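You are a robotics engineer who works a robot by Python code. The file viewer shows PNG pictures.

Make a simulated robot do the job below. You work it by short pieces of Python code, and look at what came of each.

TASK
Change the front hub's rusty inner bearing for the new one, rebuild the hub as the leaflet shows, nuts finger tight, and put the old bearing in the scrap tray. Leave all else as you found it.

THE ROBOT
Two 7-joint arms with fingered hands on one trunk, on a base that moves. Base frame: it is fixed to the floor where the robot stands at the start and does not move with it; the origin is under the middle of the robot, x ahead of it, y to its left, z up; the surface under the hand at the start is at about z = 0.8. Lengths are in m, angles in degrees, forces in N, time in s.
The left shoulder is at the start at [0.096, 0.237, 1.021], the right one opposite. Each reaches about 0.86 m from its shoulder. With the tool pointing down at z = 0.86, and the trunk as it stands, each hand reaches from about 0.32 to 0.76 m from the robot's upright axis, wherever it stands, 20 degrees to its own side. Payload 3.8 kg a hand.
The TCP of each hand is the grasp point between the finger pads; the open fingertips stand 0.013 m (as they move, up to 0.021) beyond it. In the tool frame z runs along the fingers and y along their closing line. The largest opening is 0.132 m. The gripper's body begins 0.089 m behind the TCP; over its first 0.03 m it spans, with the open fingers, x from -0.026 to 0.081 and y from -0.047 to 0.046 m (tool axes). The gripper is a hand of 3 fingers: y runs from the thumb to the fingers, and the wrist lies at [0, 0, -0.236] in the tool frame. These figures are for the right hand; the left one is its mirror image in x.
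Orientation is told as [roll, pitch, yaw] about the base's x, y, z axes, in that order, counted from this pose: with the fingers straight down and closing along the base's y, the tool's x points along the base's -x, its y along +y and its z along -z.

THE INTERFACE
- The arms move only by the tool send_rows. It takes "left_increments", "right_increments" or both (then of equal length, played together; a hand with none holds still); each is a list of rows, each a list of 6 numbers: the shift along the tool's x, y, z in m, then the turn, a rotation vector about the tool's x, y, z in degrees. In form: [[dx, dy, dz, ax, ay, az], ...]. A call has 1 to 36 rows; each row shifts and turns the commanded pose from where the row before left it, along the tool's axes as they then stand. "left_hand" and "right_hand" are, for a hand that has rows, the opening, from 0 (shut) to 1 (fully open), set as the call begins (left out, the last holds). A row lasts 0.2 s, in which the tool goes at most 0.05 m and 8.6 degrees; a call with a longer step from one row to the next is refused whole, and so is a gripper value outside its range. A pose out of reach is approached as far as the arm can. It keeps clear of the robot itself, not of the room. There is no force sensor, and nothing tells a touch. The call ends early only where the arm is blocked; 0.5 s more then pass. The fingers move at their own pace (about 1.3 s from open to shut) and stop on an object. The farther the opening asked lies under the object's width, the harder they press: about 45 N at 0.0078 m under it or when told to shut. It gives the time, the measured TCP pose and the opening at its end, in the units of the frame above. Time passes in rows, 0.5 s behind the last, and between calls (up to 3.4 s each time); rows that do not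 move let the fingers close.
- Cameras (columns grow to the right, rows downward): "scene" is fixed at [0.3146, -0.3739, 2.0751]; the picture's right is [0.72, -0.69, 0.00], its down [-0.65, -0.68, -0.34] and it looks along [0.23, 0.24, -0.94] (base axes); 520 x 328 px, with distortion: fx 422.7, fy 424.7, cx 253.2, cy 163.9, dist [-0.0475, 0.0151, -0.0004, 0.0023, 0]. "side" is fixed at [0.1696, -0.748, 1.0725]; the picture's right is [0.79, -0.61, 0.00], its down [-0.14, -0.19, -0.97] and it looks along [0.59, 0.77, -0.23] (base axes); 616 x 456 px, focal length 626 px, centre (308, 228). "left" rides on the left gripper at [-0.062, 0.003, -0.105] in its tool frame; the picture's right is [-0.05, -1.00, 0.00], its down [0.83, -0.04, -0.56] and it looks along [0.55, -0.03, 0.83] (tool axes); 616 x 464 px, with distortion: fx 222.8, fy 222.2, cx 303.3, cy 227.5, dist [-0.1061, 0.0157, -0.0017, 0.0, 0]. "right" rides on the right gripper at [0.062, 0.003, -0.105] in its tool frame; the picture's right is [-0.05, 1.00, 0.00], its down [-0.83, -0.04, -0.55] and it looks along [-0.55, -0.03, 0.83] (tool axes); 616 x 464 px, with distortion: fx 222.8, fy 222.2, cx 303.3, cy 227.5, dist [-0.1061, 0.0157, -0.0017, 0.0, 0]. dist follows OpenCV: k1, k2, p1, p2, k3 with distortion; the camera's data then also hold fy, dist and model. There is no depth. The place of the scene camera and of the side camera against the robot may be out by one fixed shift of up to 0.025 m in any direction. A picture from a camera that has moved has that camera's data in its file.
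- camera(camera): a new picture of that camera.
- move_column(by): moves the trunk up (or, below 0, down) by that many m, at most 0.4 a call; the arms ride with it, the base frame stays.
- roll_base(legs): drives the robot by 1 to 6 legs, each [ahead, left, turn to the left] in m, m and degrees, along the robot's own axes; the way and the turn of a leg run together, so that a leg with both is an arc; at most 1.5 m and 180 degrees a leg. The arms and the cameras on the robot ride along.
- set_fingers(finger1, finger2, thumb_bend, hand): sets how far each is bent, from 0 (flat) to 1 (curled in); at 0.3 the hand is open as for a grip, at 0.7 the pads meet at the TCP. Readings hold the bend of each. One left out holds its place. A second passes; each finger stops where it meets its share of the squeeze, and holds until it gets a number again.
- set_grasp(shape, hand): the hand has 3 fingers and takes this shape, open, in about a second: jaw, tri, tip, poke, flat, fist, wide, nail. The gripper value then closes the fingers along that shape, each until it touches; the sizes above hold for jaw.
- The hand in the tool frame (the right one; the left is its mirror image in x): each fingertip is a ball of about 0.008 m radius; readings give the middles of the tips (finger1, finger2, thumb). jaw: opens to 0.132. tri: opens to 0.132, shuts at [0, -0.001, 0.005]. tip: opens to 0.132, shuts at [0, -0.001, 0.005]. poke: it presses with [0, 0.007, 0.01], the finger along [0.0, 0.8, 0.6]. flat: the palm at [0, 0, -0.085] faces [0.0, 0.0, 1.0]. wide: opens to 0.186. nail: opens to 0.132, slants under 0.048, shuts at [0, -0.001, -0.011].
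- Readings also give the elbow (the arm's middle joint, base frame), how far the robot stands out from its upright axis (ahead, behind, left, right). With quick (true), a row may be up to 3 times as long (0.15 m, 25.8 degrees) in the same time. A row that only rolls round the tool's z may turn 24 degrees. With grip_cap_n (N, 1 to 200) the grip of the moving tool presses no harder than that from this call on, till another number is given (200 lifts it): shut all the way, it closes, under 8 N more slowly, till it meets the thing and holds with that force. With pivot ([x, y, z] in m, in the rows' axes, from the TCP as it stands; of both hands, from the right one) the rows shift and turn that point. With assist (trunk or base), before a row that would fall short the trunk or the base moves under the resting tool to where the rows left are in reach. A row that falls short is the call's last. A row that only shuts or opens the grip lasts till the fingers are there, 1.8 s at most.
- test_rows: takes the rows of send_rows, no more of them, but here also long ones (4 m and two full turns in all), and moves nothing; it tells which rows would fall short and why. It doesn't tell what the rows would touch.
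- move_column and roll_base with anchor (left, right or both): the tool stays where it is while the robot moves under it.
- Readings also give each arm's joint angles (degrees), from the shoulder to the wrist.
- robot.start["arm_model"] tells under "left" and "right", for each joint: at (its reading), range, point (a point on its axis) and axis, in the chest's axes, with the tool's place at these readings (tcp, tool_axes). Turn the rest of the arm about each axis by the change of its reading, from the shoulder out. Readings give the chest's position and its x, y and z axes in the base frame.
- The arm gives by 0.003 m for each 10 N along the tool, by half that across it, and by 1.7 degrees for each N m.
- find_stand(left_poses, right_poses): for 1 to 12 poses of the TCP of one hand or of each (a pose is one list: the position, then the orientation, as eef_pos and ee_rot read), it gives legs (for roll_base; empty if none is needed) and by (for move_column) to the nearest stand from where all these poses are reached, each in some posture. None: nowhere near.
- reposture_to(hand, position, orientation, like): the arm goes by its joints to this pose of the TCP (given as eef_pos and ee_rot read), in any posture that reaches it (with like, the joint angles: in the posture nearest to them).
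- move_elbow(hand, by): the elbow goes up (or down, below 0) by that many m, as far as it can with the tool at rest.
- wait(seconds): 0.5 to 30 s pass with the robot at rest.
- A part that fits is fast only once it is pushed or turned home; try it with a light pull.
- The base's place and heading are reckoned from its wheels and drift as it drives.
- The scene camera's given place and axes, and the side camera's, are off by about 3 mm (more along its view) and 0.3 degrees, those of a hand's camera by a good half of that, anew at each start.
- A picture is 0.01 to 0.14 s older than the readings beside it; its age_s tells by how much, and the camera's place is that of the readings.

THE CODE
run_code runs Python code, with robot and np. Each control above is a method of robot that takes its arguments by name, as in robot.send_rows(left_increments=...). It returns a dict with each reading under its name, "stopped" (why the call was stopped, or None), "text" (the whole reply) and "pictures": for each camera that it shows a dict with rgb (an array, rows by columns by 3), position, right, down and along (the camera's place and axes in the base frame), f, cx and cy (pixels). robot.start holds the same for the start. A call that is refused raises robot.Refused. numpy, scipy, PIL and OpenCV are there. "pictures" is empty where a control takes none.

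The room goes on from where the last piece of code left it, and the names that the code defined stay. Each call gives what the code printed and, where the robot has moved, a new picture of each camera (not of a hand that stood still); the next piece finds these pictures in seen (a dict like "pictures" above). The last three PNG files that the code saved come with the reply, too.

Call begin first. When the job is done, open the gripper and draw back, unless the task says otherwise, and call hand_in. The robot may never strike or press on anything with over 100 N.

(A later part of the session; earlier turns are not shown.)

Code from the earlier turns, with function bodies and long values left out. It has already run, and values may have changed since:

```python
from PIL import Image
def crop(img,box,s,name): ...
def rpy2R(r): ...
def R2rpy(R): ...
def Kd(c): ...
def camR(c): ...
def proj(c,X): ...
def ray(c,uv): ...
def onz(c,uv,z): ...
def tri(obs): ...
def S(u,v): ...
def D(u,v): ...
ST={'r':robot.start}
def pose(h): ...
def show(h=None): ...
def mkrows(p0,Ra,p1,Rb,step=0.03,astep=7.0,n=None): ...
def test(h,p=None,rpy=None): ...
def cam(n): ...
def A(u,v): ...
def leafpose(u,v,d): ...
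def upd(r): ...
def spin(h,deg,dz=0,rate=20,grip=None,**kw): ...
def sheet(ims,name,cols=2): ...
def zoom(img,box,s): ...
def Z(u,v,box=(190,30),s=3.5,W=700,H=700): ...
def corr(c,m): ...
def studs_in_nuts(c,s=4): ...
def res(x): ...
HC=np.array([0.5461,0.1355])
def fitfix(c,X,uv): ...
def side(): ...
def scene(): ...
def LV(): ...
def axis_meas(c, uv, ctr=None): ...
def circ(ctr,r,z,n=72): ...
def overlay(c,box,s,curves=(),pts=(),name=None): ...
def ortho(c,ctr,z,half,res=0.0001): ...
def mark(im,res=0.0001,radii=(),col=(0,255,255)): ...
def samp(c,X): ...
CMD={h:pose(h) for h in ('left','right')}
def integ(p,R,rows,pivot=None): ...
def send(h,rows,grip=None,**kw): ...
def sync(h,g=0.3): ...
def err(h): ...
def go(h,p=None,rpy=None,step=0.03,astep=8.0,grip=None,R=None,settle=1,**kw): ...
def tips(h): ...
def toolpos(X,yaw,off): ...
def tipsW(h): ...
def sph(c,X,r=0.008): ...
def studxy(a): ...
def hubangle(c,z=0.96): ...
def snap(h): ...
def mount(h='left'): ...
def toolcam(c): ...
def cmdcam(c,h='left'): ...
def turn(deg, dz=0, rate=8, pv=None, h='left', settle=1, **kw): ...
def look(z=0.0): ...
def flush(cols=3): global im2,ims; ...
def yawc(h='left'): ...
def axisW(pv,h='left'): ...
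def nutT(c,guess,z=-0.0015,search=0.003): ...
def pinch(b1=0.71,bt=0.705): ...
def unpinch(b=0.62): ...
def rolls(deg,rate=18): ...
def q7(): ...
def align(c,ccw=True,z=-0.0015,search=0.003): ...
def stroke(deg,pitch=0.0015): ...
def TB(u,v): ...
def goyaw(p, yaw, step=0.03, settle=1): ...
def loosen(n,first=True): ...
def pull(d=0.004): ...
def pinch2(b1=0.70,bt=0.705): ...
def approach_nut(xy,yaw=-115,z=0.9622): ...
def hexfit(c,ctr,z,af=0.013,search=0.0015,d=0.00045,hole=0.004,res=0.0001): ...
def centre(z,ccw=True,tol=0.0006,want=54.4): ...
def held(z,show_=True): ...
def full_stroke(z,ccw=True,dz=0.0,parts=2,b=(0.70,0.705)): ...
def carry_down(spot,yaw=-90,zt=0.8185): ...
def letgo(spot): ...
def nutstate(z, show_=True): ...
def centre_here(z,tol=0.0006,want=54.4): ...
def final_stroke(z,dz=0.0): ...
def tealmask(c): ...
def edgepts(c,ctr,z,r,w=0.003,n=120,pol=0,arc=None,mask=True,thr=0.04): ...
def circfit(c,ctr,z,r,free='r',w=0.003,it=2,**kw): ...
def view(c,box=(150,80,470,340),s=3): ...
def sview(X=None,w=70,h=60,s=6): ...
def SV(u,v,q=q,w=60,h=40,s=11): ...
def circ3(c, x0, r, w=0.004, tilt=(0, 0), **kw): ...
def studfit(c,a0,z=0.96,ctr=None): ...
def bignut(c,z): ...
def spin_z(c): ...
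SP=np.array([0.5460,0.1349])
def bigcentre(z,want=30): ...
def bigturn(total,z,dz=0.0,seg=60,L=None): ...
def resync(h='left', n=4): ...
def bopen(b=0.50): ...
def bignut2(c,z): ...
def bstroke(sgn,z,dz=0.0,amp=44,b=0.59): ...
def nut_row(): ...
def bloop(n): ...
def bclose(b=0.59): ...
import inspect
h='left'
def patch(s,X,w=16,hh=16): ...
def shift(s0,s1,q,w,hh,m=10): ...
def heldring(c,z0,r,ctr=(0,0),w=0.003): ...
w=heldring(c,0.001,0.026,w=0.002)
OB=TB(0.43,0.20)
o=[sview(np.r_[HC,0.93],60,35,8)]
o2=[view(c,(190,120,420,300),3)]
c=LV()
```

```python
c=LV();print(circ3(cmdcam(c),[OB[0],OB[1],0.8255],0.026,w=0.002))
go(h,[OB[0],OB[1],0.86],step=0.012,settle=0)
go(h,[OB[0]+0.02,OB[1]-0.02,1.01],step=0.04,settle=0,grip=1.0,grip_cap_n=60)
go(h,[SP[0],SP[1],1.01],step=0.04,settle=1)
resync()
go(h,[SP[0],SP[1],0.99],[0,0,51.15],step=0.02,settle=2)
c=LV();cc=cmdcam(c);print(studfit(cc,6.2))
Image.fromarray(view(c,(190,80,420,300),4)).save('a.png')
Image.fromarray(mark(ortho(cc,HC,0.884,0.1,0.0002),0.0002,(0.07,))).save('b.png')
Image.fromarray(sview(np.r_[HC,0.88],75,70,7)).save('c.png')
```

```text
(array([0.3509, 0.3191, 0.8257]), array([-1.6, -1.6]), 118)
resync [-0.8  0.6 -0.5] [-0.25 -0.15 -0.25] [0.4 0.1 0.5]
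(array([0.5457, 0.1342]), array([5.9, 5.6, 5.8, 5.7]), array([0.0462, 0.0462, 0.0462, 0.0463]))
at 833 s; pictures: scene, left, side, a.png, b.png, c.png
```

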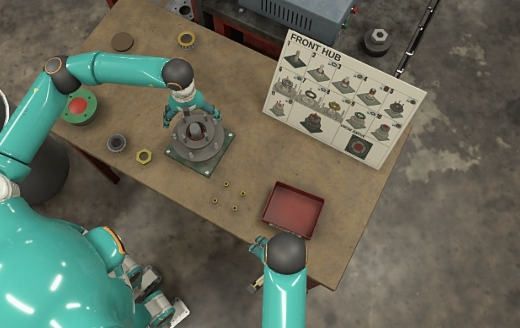

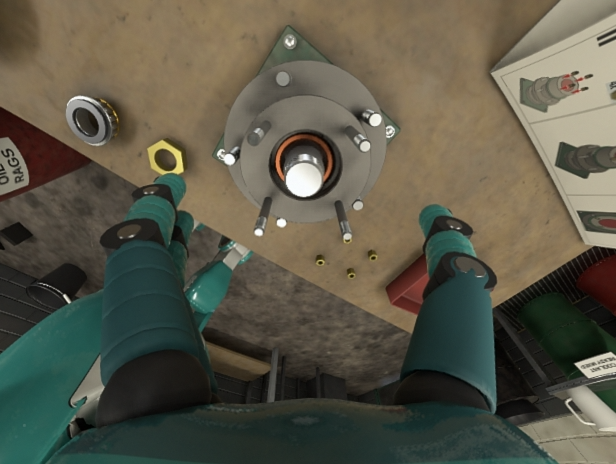

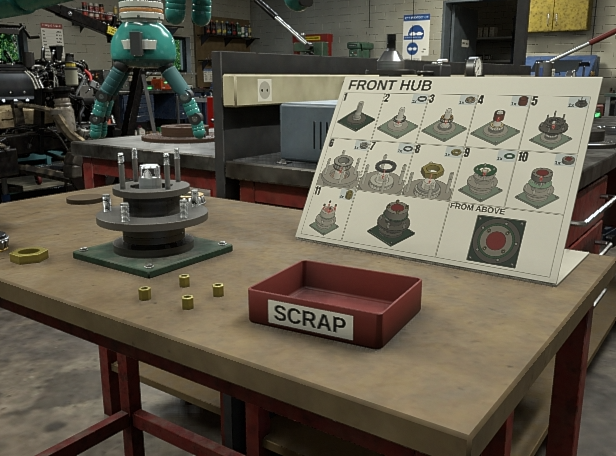

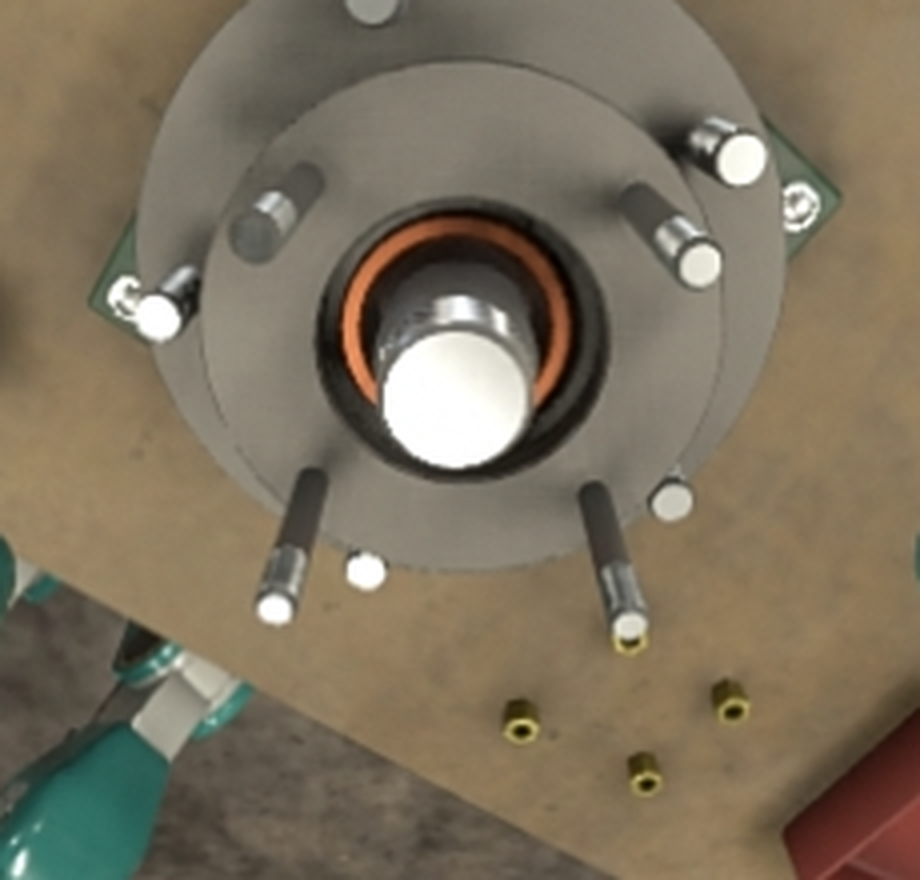

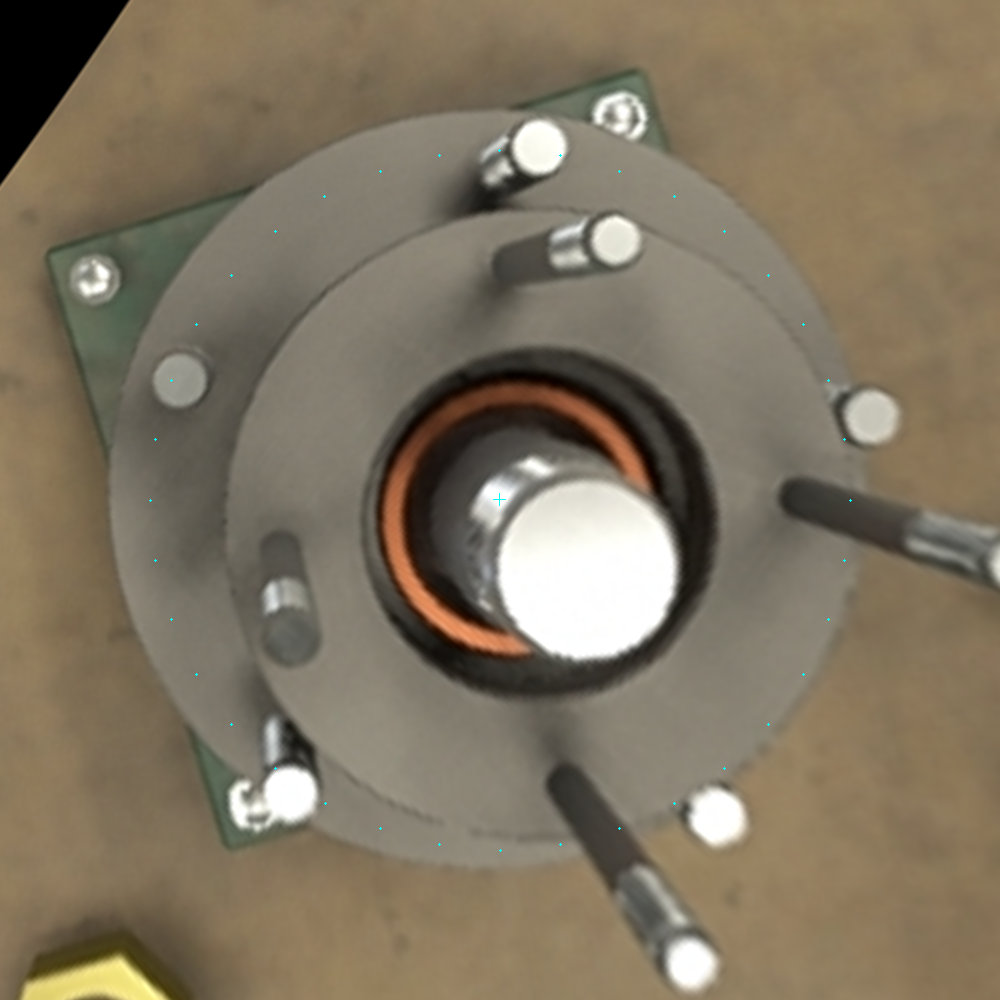

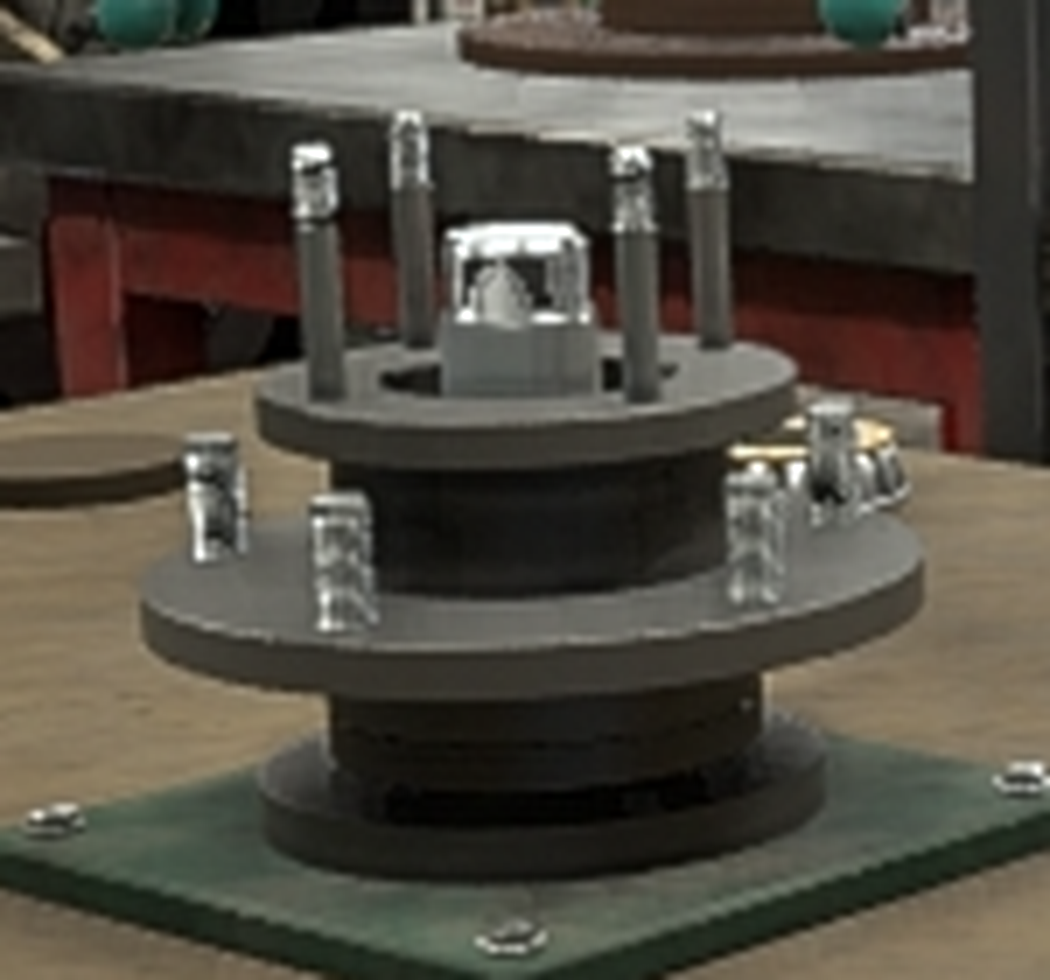

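```python
go(h,[SP[0],SP[1],1.0],step=0.02,settle=0)
o=[]
for sh in ('tip','tri','nail','jaw'):
    upd(robot.set_grasp(shape=sh,hand=h));send(h,[[0]*6]*2,grip=0.82);print(sh,tips(h).tolist(),ST['r']['left_grip_width'],ST['r']['left_bend'])
    o.append(sview(np.r_[HC,1.04],70,50,4.5))
sheet(o,'a.png',2)
send(h,[[0]*6]*2,grip=1.0)
```

```text
tip [[-0.0117, 0.0615, 0.0055], [0.0121, 0.0621, 0.0045], [0.0001, -0.0627, 0.0049]] 0.1048 [0.37, 0.37, 0.39]
tri [[-0.0118, 0.0606, 0.0057], [0.012, 0.0613, 0.0065], [-0.001, -0.0608, 0.005]] 0.1004 [0.38, 0.38, 0.45]
nail [[-0.0108, 0.0623, 0.0059], [0.0119, 0.0617, 0.0049], [0.0005, -0.0627, 0.004]] 0.1055 [0.37, 0.37, 0.38]
jaw [[-0.0127, 0.0613, 0.0054], [0.0123, 0.0605, 0.0049], [-0.0003, -0.0621, 0.0048]] 0.102 [0.38, 0.38, 0.39]
at 845 s; pictures: scene, left, side, a.png
```

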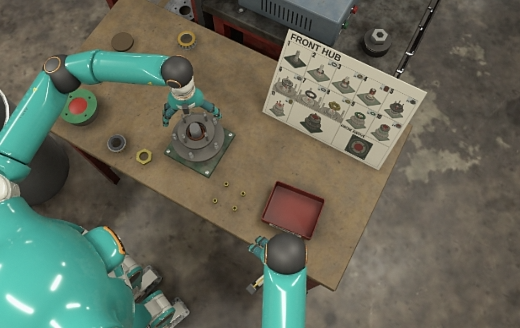

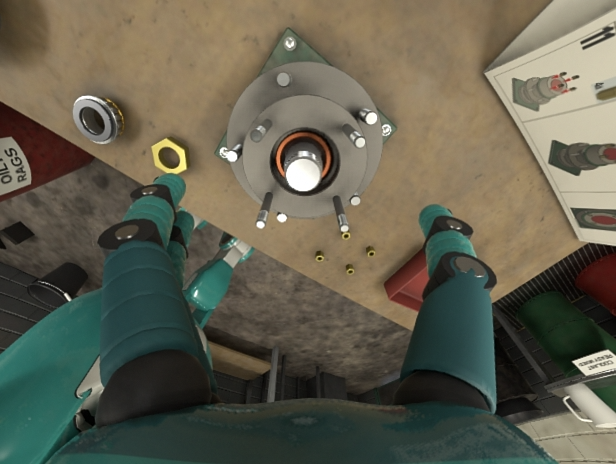

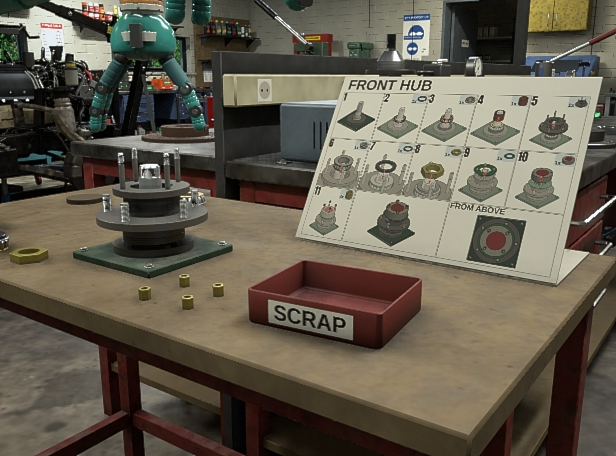

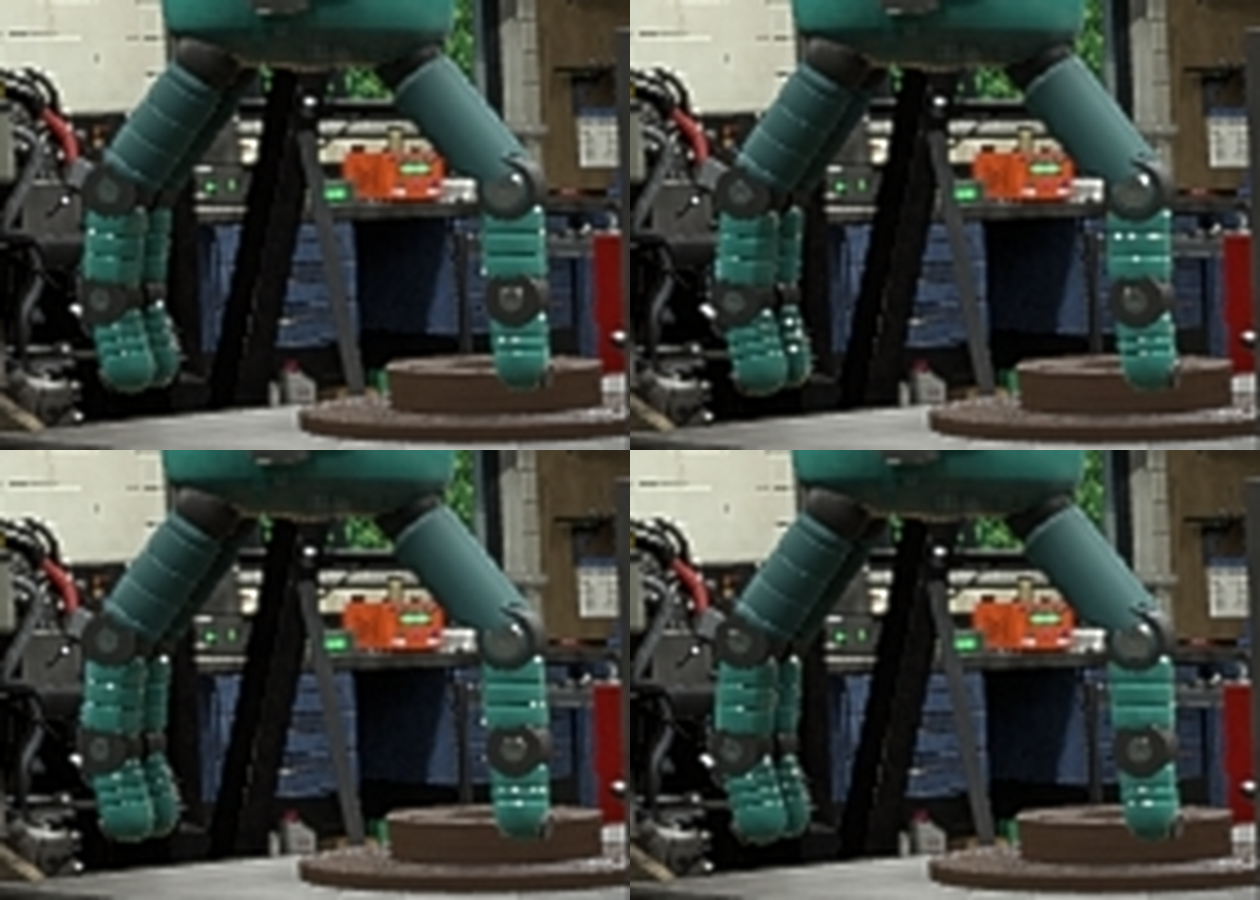

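```python
goyaw([SP[0],SP[1],0.99],-44,settle=2)
c=LV();cc=cmdcam(c);m,a,r_=studfit(cc,5.8);print(m,a,r_,err(h))
go(h,[m[0],m[1],0.925],step=0.015,settle=2)
c=LV();cc=cmdcam(c);f=circfit(cc,m,0.906,0.057,free='r',w=0.002);f2=circfit(cc,m,0.9355,0.0135,free='r',w=0.002);print(f,f2,err(h),tips(h).tolist());show(h)
Image.fromarray(view(c,(100,40,510,360),2.5)).save('a.png');Image.fromarray(sview(np.r_[HC,0.91],75,60,7)).save('b.png')
```

```text
[0.5466 0.1337] [5.8 5.7 5.9 5.5] [0.0461 0.0459 0.0459 0.0458] (array([ 0.2, -0.6,  0.4]), array([ 0.1, -0.1,  0.3]))
(array([0.5452, 0.1347, 0.906 , 0.0565]), 82) (array([0.5458, 0.1346, 0.9355, 0.0149]), 62) (array([0.9, 0.4, 0.6]), array([ 0.1, -0.1,  0.2])) [[-0.0123, 0.0744, 0.0054], [0.0122, 0.0731, 0.0046], [0.0002, -0.0755, 0.0037]]
left [0.5475, 0.1341, 0.9256] [0.2, 0.0, -43.8] w 0.1316 jaw bend [0.3, 0.3, 0.3] q [93.1, 47.6, -64.8, 83.8, -93.6, 93.6, -78.3] elb [0.3561, 0.3633, 1.1439]
at 849 s; pictures: scene, left, side, a.png, b.png
```

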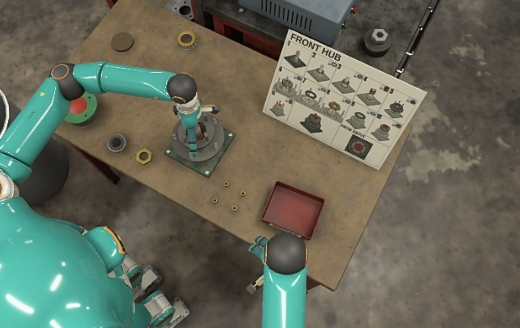

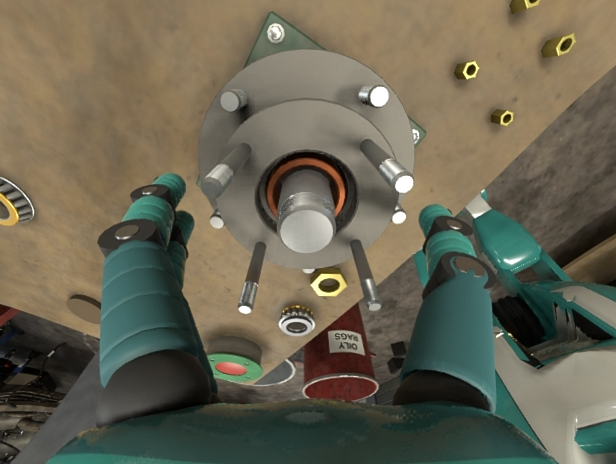

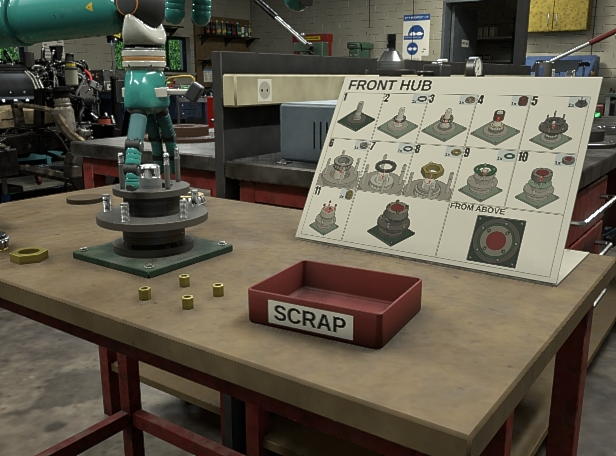

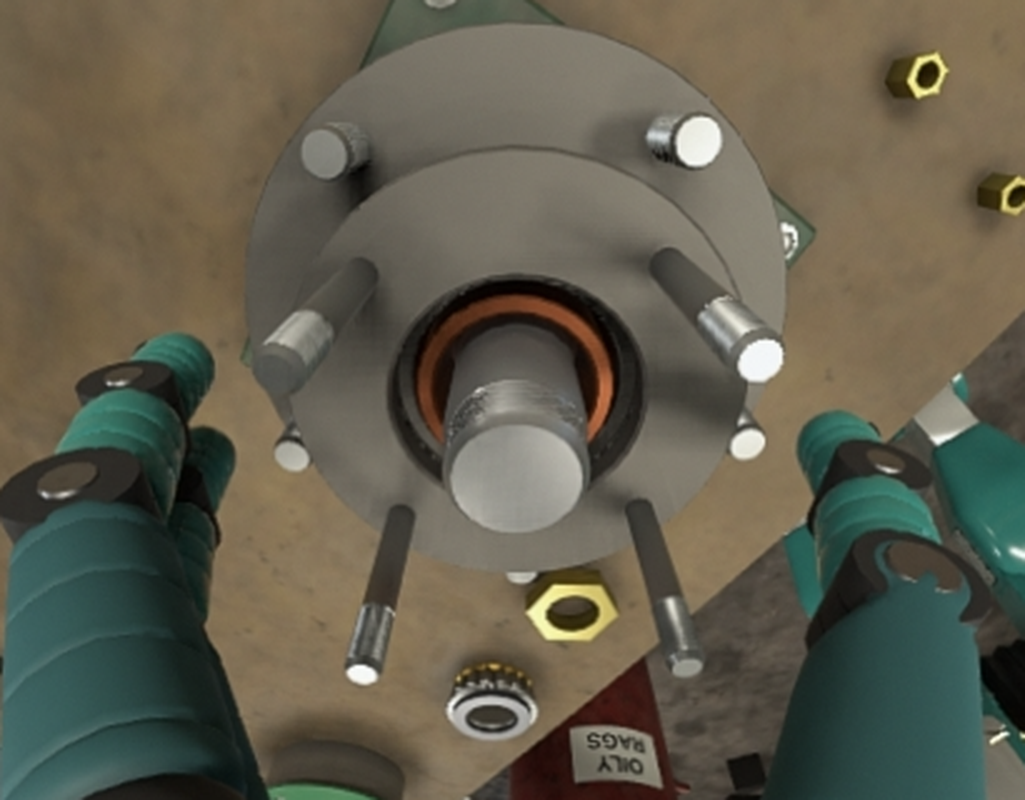

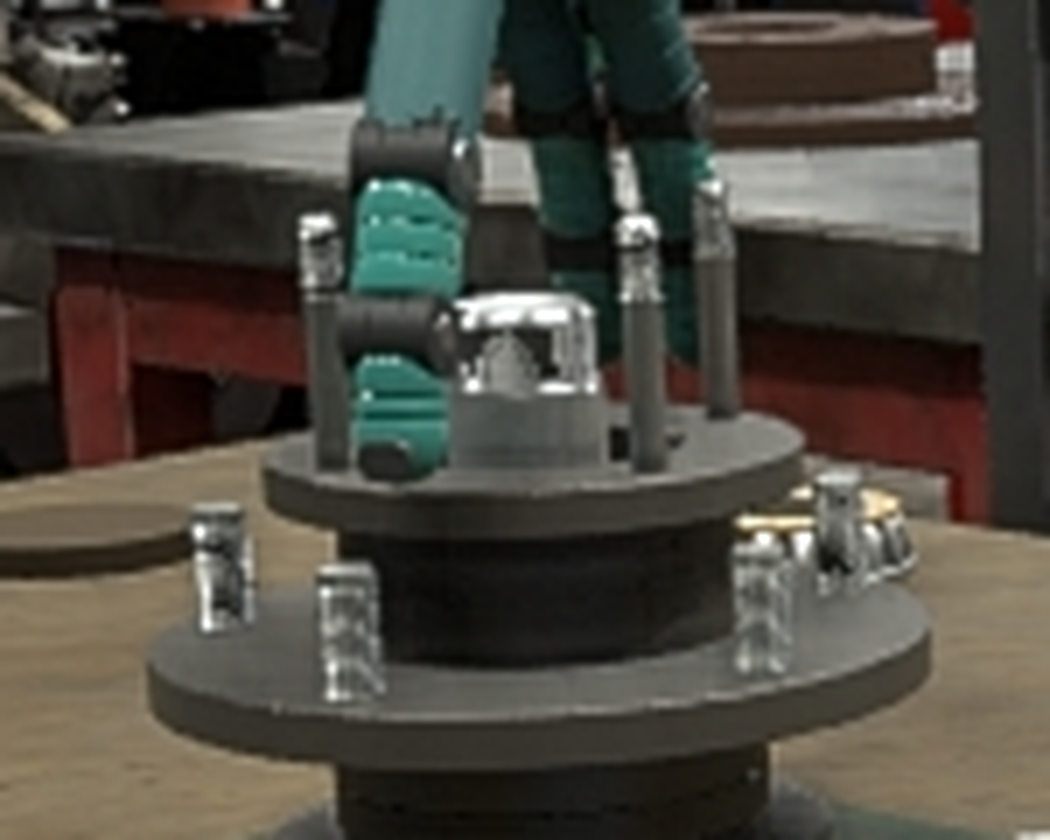

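```python
HUBP=np.array([0.5456,0.1346])
go(h,[*HUBP,0.905],step=0.01,settle=0);go(h,[*HUBP,0.893],step=0.004,settle=2);print(err(h),tips(h).tolist())
o=[sview(np.r_[HC,0.885],75,60,5)]
send(h,[[0]*6]*3,grip=0.86,grip_cap_n=20);print(err(h),tips(h).tolist(),ST['r']['left_grip_width'])
send(h,[[0]*6]*3,grip=0.5,grip_cap_n=200);print(err(h),tips(h).tolist(),ST['r']['left_grip_width'])
c0=LV();o.append(sview(np.r_[HC,0.885],75,60,5))
def hubheld(c,a0=None,z=-0.067):
    tc=toolcam(c);q,t,n=circ3(tc,[0,0,-0.013],0.0567,w=0.004);return (q*1000).round(1),t,n
print(hubheld(c0))
go(h,[*HUBP,0.905],step=0.003,settle=2);print(err(h),tips(h).tolist(),ST['r']['left_grip_width'])
c=LV();print(hubheld(c));o.append(sview(np.r_[HC,0.885],75,60,5))
sheet(o,'b.png',2);sheet([view(c0,(100,40,510,360),2),view(c,(100,40,510,360),2)],'a.png',1)
```

```text
(array([ 1.4, -0.7, -0.5]), array([ 0.1, -0.1,  0.3])) [[-0.0123, 0.0744, 0.0054], [0.0122, 0.0731, 0.0046], [0.0002, -0.0755, 0.0037]]
(array([ 1.4, -0.6, -0.3]), array([ 0.1, -0.1,  0.3])) [[-0.0126, 0.0646, 0.0044], [0.0121, 0.0641, 0.0049], [0.0012, -0.0669, 0.0039]] 0.1113
(array([-0.6, -0.9,  0.5]), array([-0.4,  0.1,  0.1])) [[-0.0124, 0.0549, 0.0048], [0.012, 0.0562, 0.0053], [-0.0005, -0.0584, 0.0044]] 0.0942
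(array([  0.5,   1.6, -14.3]), array([-0.1, -0.2]), 98)
(array([  0.6,   0.9, -10.7]), array([-0.2,  0.9,  0.3])) [[-0.0124, 0.0549, 0.0048], [0.0124, 0.0544, 0.0047], [0.0003, -0.0591, 0.0033]] 0.0929
(array([ -0.2,   0.9, -12.4]), array([ 0.2, -0.8]), 104)
at 856 s; pictures: scene, left, side, b.png, a.png
```

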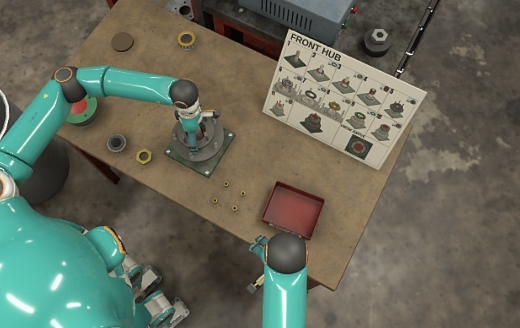

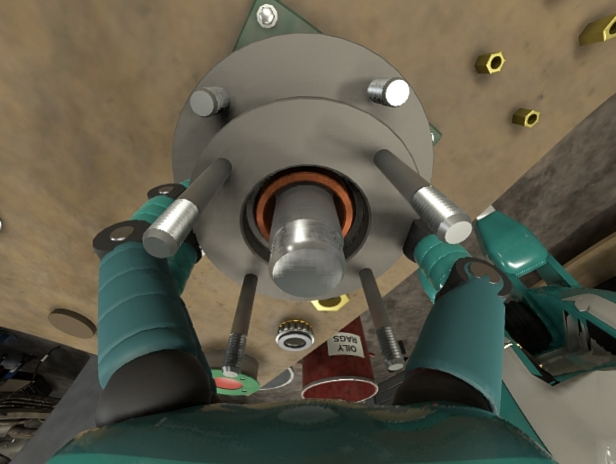

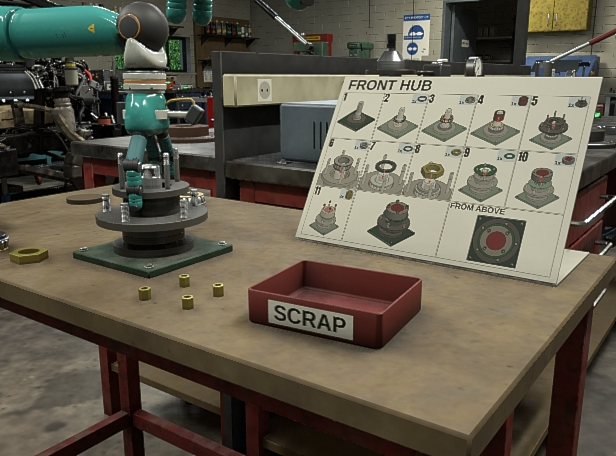

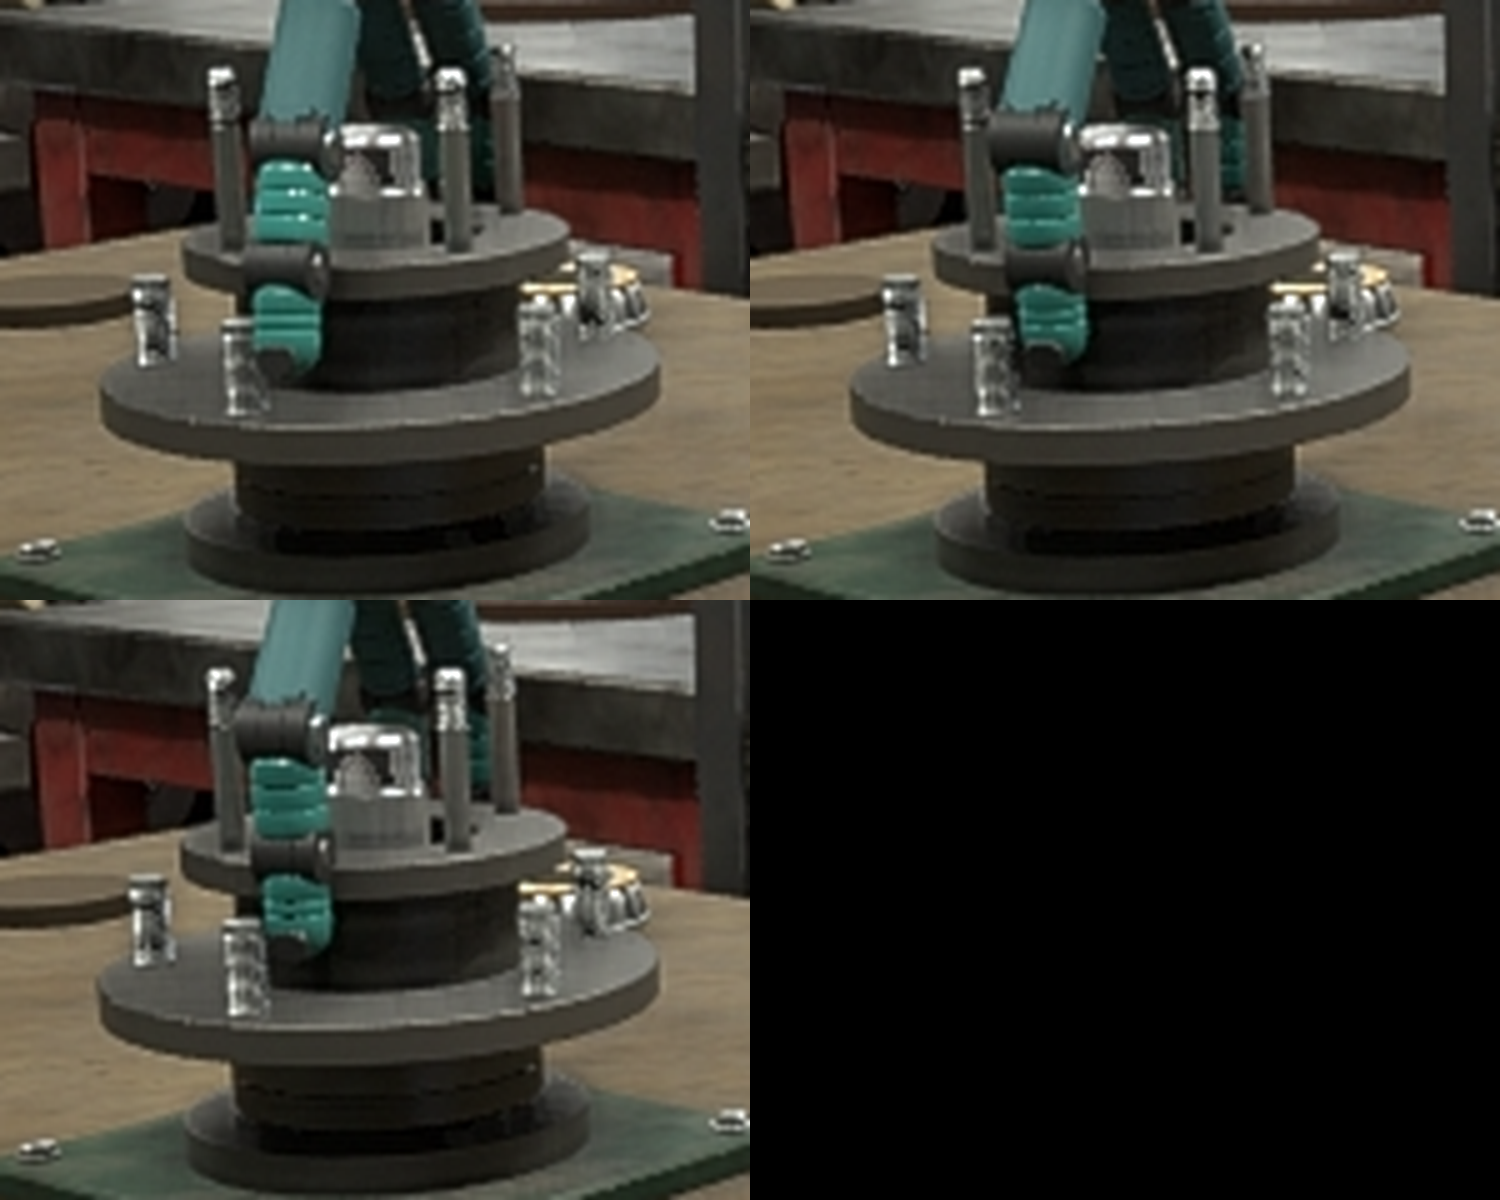

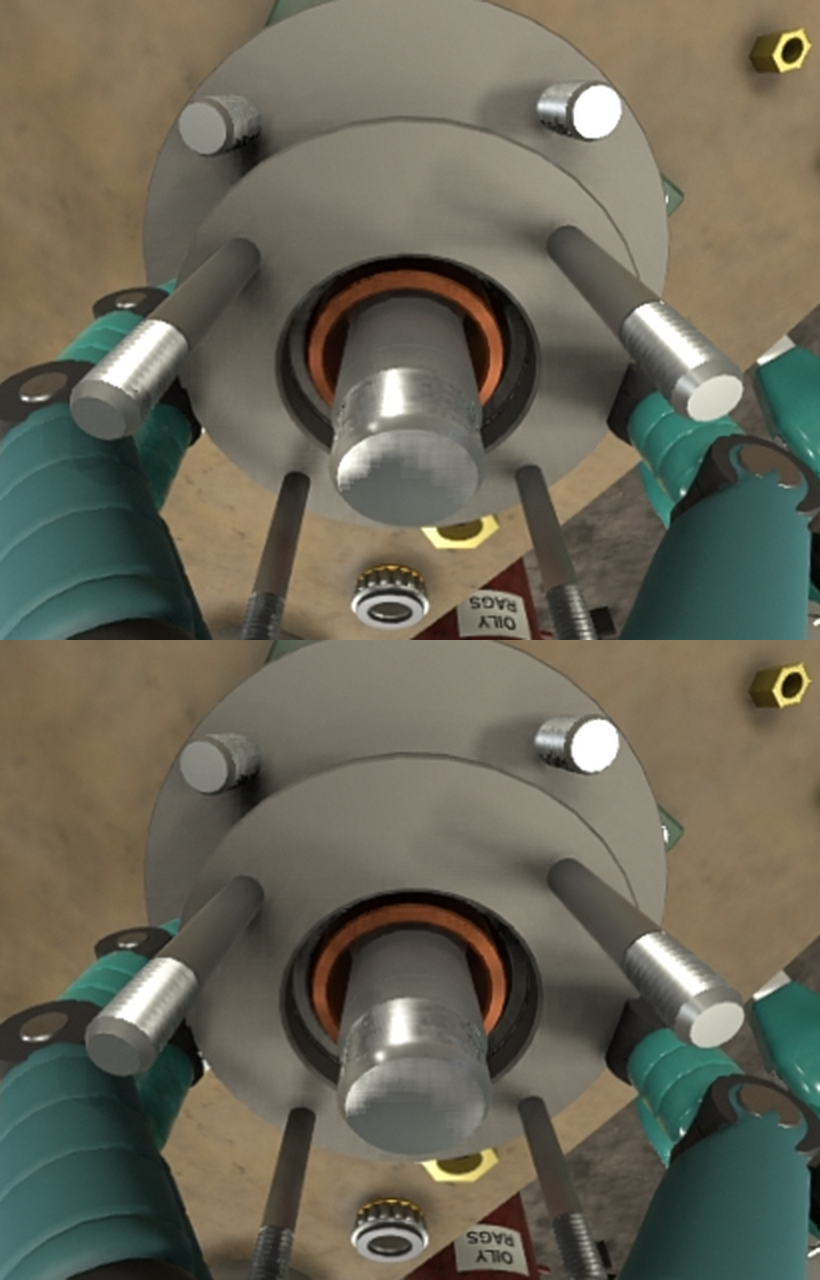

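```python
sref=side();pH=patch(sref,np.r_[HC,0.857]+np.array([0.79,-0.61,0])*0.06,14,10)
def hubrise(m=12): 
    d=shift(sref,side(),*pH,m=m);return round(-d[1]/0.69,1),round(d[0]/0.69,1),d[2]
for z in (0.907,0.909,0.911,0.913):
    go(h,[*HUBP,z],step=0.002,settle=1);r_=hubrise();print(z,err(h),r_,ST['r']['left_grip_width'],ST['r'].get('time_s'))
    if r_[0]>2 or ST['fail']: break
c=LV();print(hubheld(c),ST['fail'])
Image.fromarray(sview(np.r_[HC,0.885],75,60,7)).save('b.png')
```

```text
0.907 (array([  0. ,   2.4, -11.4]), array([-0.2,  0.6,  0.3])) (np.float64(-0.0), np.float64(0.2), 0.98) 0.0928 856.1
0.909 (array([  1. ,   0.4, -13.3]), array([-0.1,  0.6,  0.2])) (np.float64(-1.4), np.float64(0.4), 0.89) 0.0927 857.0
0.911 (array([  0.9,   0.4, -14.9]), array([-0. ,  0.6,  0.2])) (np.float64(-1.3), np.float64(0.2), 0.86) 0.0927 857.7
0.913 (array([  0.1,  -0.4, -15. ]), array([-0. ,  0.6,  0.2])) (np.float64(-0.0), np.float64(0.4), 0.91) 0.0927 858.4
(array([ -0.8,   0.2, -11.5]), array([-1. , -1.9]), 98) False
at 858 s; pictures: scene, left, side, b.png
```

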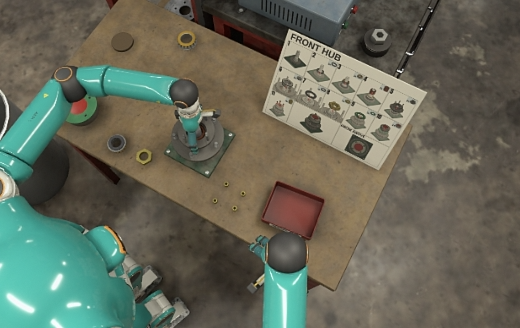

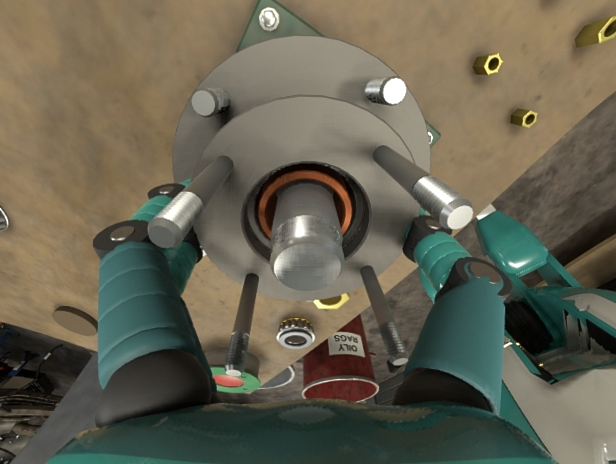

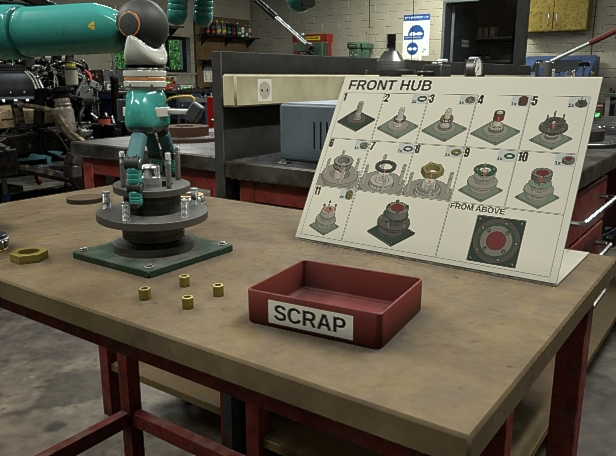

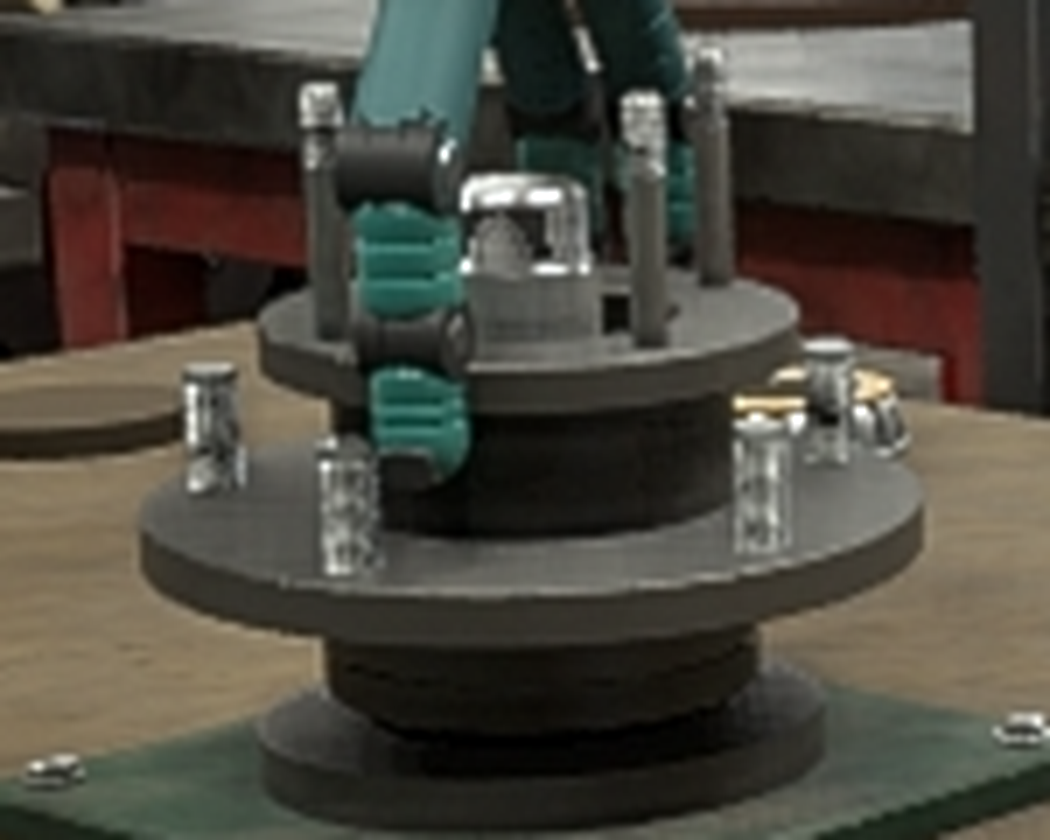

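```python
o=[]
for z in (0.916,0.919,0.922,0.926):
    go(h,[*HUBP,z],step=0.003,settle=1);e=err(h);c=LV();print(z,e,hubrise(16),hubheld(c),ST['r']['left_grip_width'])
    o.append(sview(np.r_[HC,0.88],75,60,5))
    if e[0][2]<-20 or ST['fail']: break
sheet(o,'b.png',2);show(h)
```

```text
0.916 (array([-0.5,  2. , -3.6]), array([0.1, 0.5, 0.2])) (np.float64(17.2), np.float64(0.5), 0.86) (array([ -0.9,   0.1, -11.3]), array([-1.8, -2.4]), 87) 0.0922
0.919 (array([ 0.5,  2. , -2. ]), array([0.1, 0.4, 0.2])) (np.float64(17.4), np.float64(0.2), 0.93) (array([ -1. ,   0.1, -11.2]), array([-2.2, -2.4]), 92) 0.0924
0.922 (array([ 0.6,  1.4, -3.1]), array([0.1, 0.4, 0.3])) (np.float64(20.3), np.float64(-0.4), 0.94) (array([ -1.1,   0.2, -11.2]), array([-2. , -2.3]), 99) 0.0924
0.926 (array([ 0.6,  1.2, -2.8]), array([0.1, 0.4, 0.3])) (np.float64(23.2), np.float64(-0.7), 0.9) (array([ -1.1,   0.1, -11.2]), array([-2.2, -2.5]), 97) 0.0924
left [0.5462, 0.1358, 0.9232] [-0.2, 0.4, -43.7] w 0.0924 jaw bend [0.42, 0.42, 0.42] q [93.0, 47.9, -64.8, 84.1, -93.2, 94.0, -78.2] elb [0.3517, 0.3612, 1.1434]
at 862 s; pictures: scene, left, side, b.png
```

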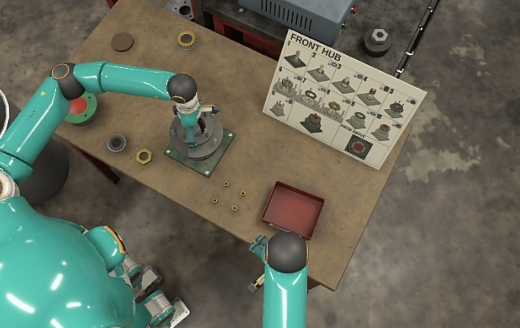

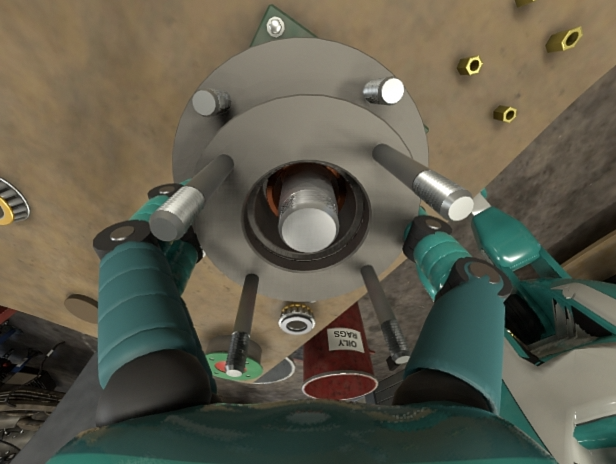

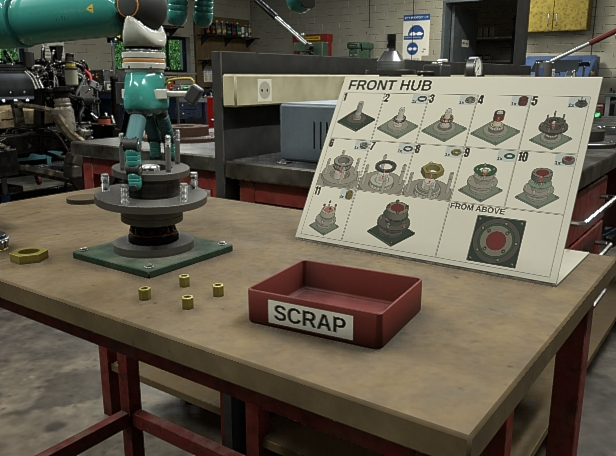

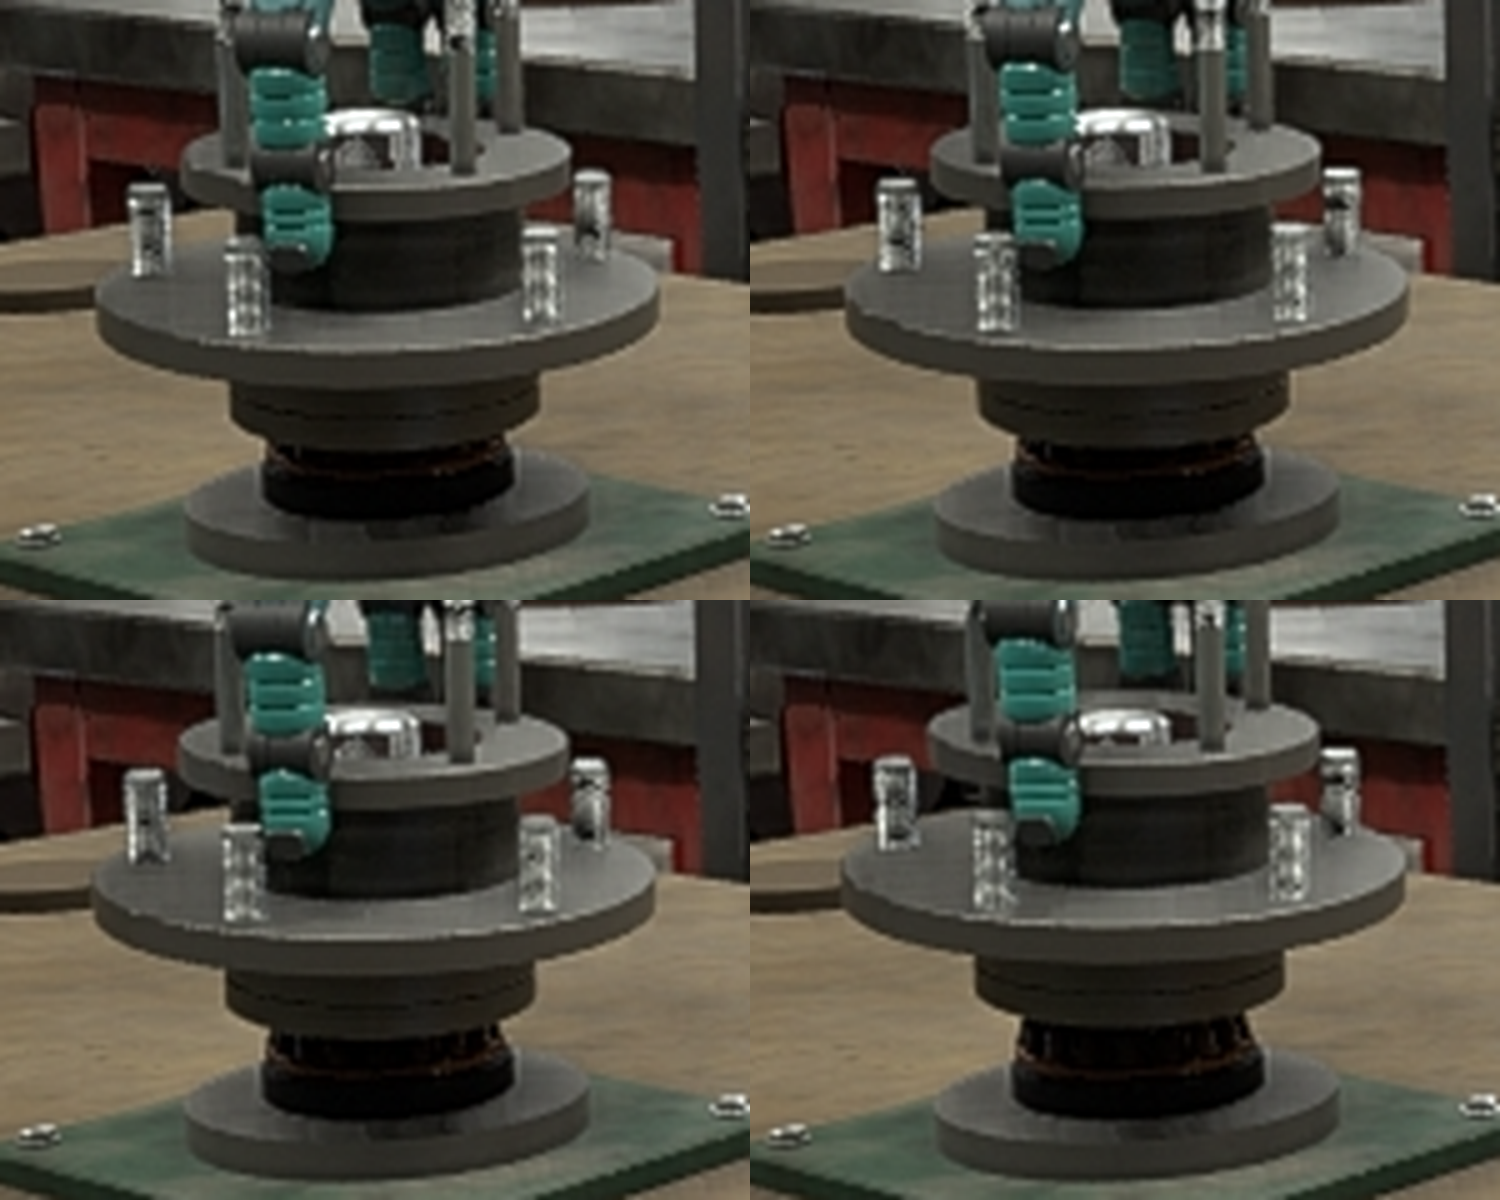

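```python
def hubax(c,zs=None):
    tc=toolcam(c);q,t,n=circ3(tc,[0,0,-0.012],0.0567,w=0.004)
    ax=np.array([-np.radians(t[0]),-np.radians(t[1]),1.]);ax/=np.linalg.norm(ax)
    p,R=CMD['left'];pm,Rm=pose('left')
    W=pm+Rm@q;A=Rm@ax
    return q,ax,W,A,n
q,ax,W,A,n=hubax(LV());print(q,ax,W,A)
send(h,[[0,0,0,1.2,-1.0,0]]*2+[[0]*6],pivot=[float(x) for x in q])
c=LV();q,ax,W,A,n=hubax(c);print(q,ax,W,A,err(h))
def spintop(c,zt):
    tc=toolcam(c);p,R=CMD['left'];x0=R.T@(np.r_[HUBP,0.9355]-pose('left')[0]);f=circ3(tc,x0,0.0135,w=0.002);return f
o=[sview(np.r_[HC,0.89],75,70,5)];o2=[view(c,(190,100,430,320),3)]
for dz in (0.02,0.025):
    go(h,CMD[h][0]+[0,0,dz],step=0.005,settle=1);c=LV();q,ax,W,A,n=hubax(c);print(q.round(4),W.round(4),A.round(3),err(h))
    o.append(sview(np.r_[HC,0.89],75,70,5));o2.append(view(c,(190,100,430,320),3))
sheet(o,'b.png',2);sheet(o2,'a.png',2)
```

```text
[-0.0011  0.     -0.0111] [0.0401 0.0436 0.9982] [0.5471 0.135  0.9343] [-0.0063  0.0615 -0.9981]
[-0.0012  0.0002 -0.0109] [0.0435 0.0505 0.9978] [0.5472 0.1356 0.9344] [-0.0079  0.0195 -0.9998] (array([ 0.5,  1.8, -2.5]), array([0.4, 0.4, 0.5]))
[-0.002   0.     -0.0093] [0.5466 0.1327 0.9572] [ 0.001  0.052 -0.999] (array([-0.5, -0.4,  1.9]), array([0.4, 0.4, 0.5]))
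[-0.002   0.0003 -0.0109] [0.548  0.1325 0.9817] [-0.02   0.022 -1.   ] (array([ 0.6, -0.9, -0.2]), array([0.4, 0.4, 0.3]))
at 866 s; pictures: scene, left, side, b.png, a.png
```

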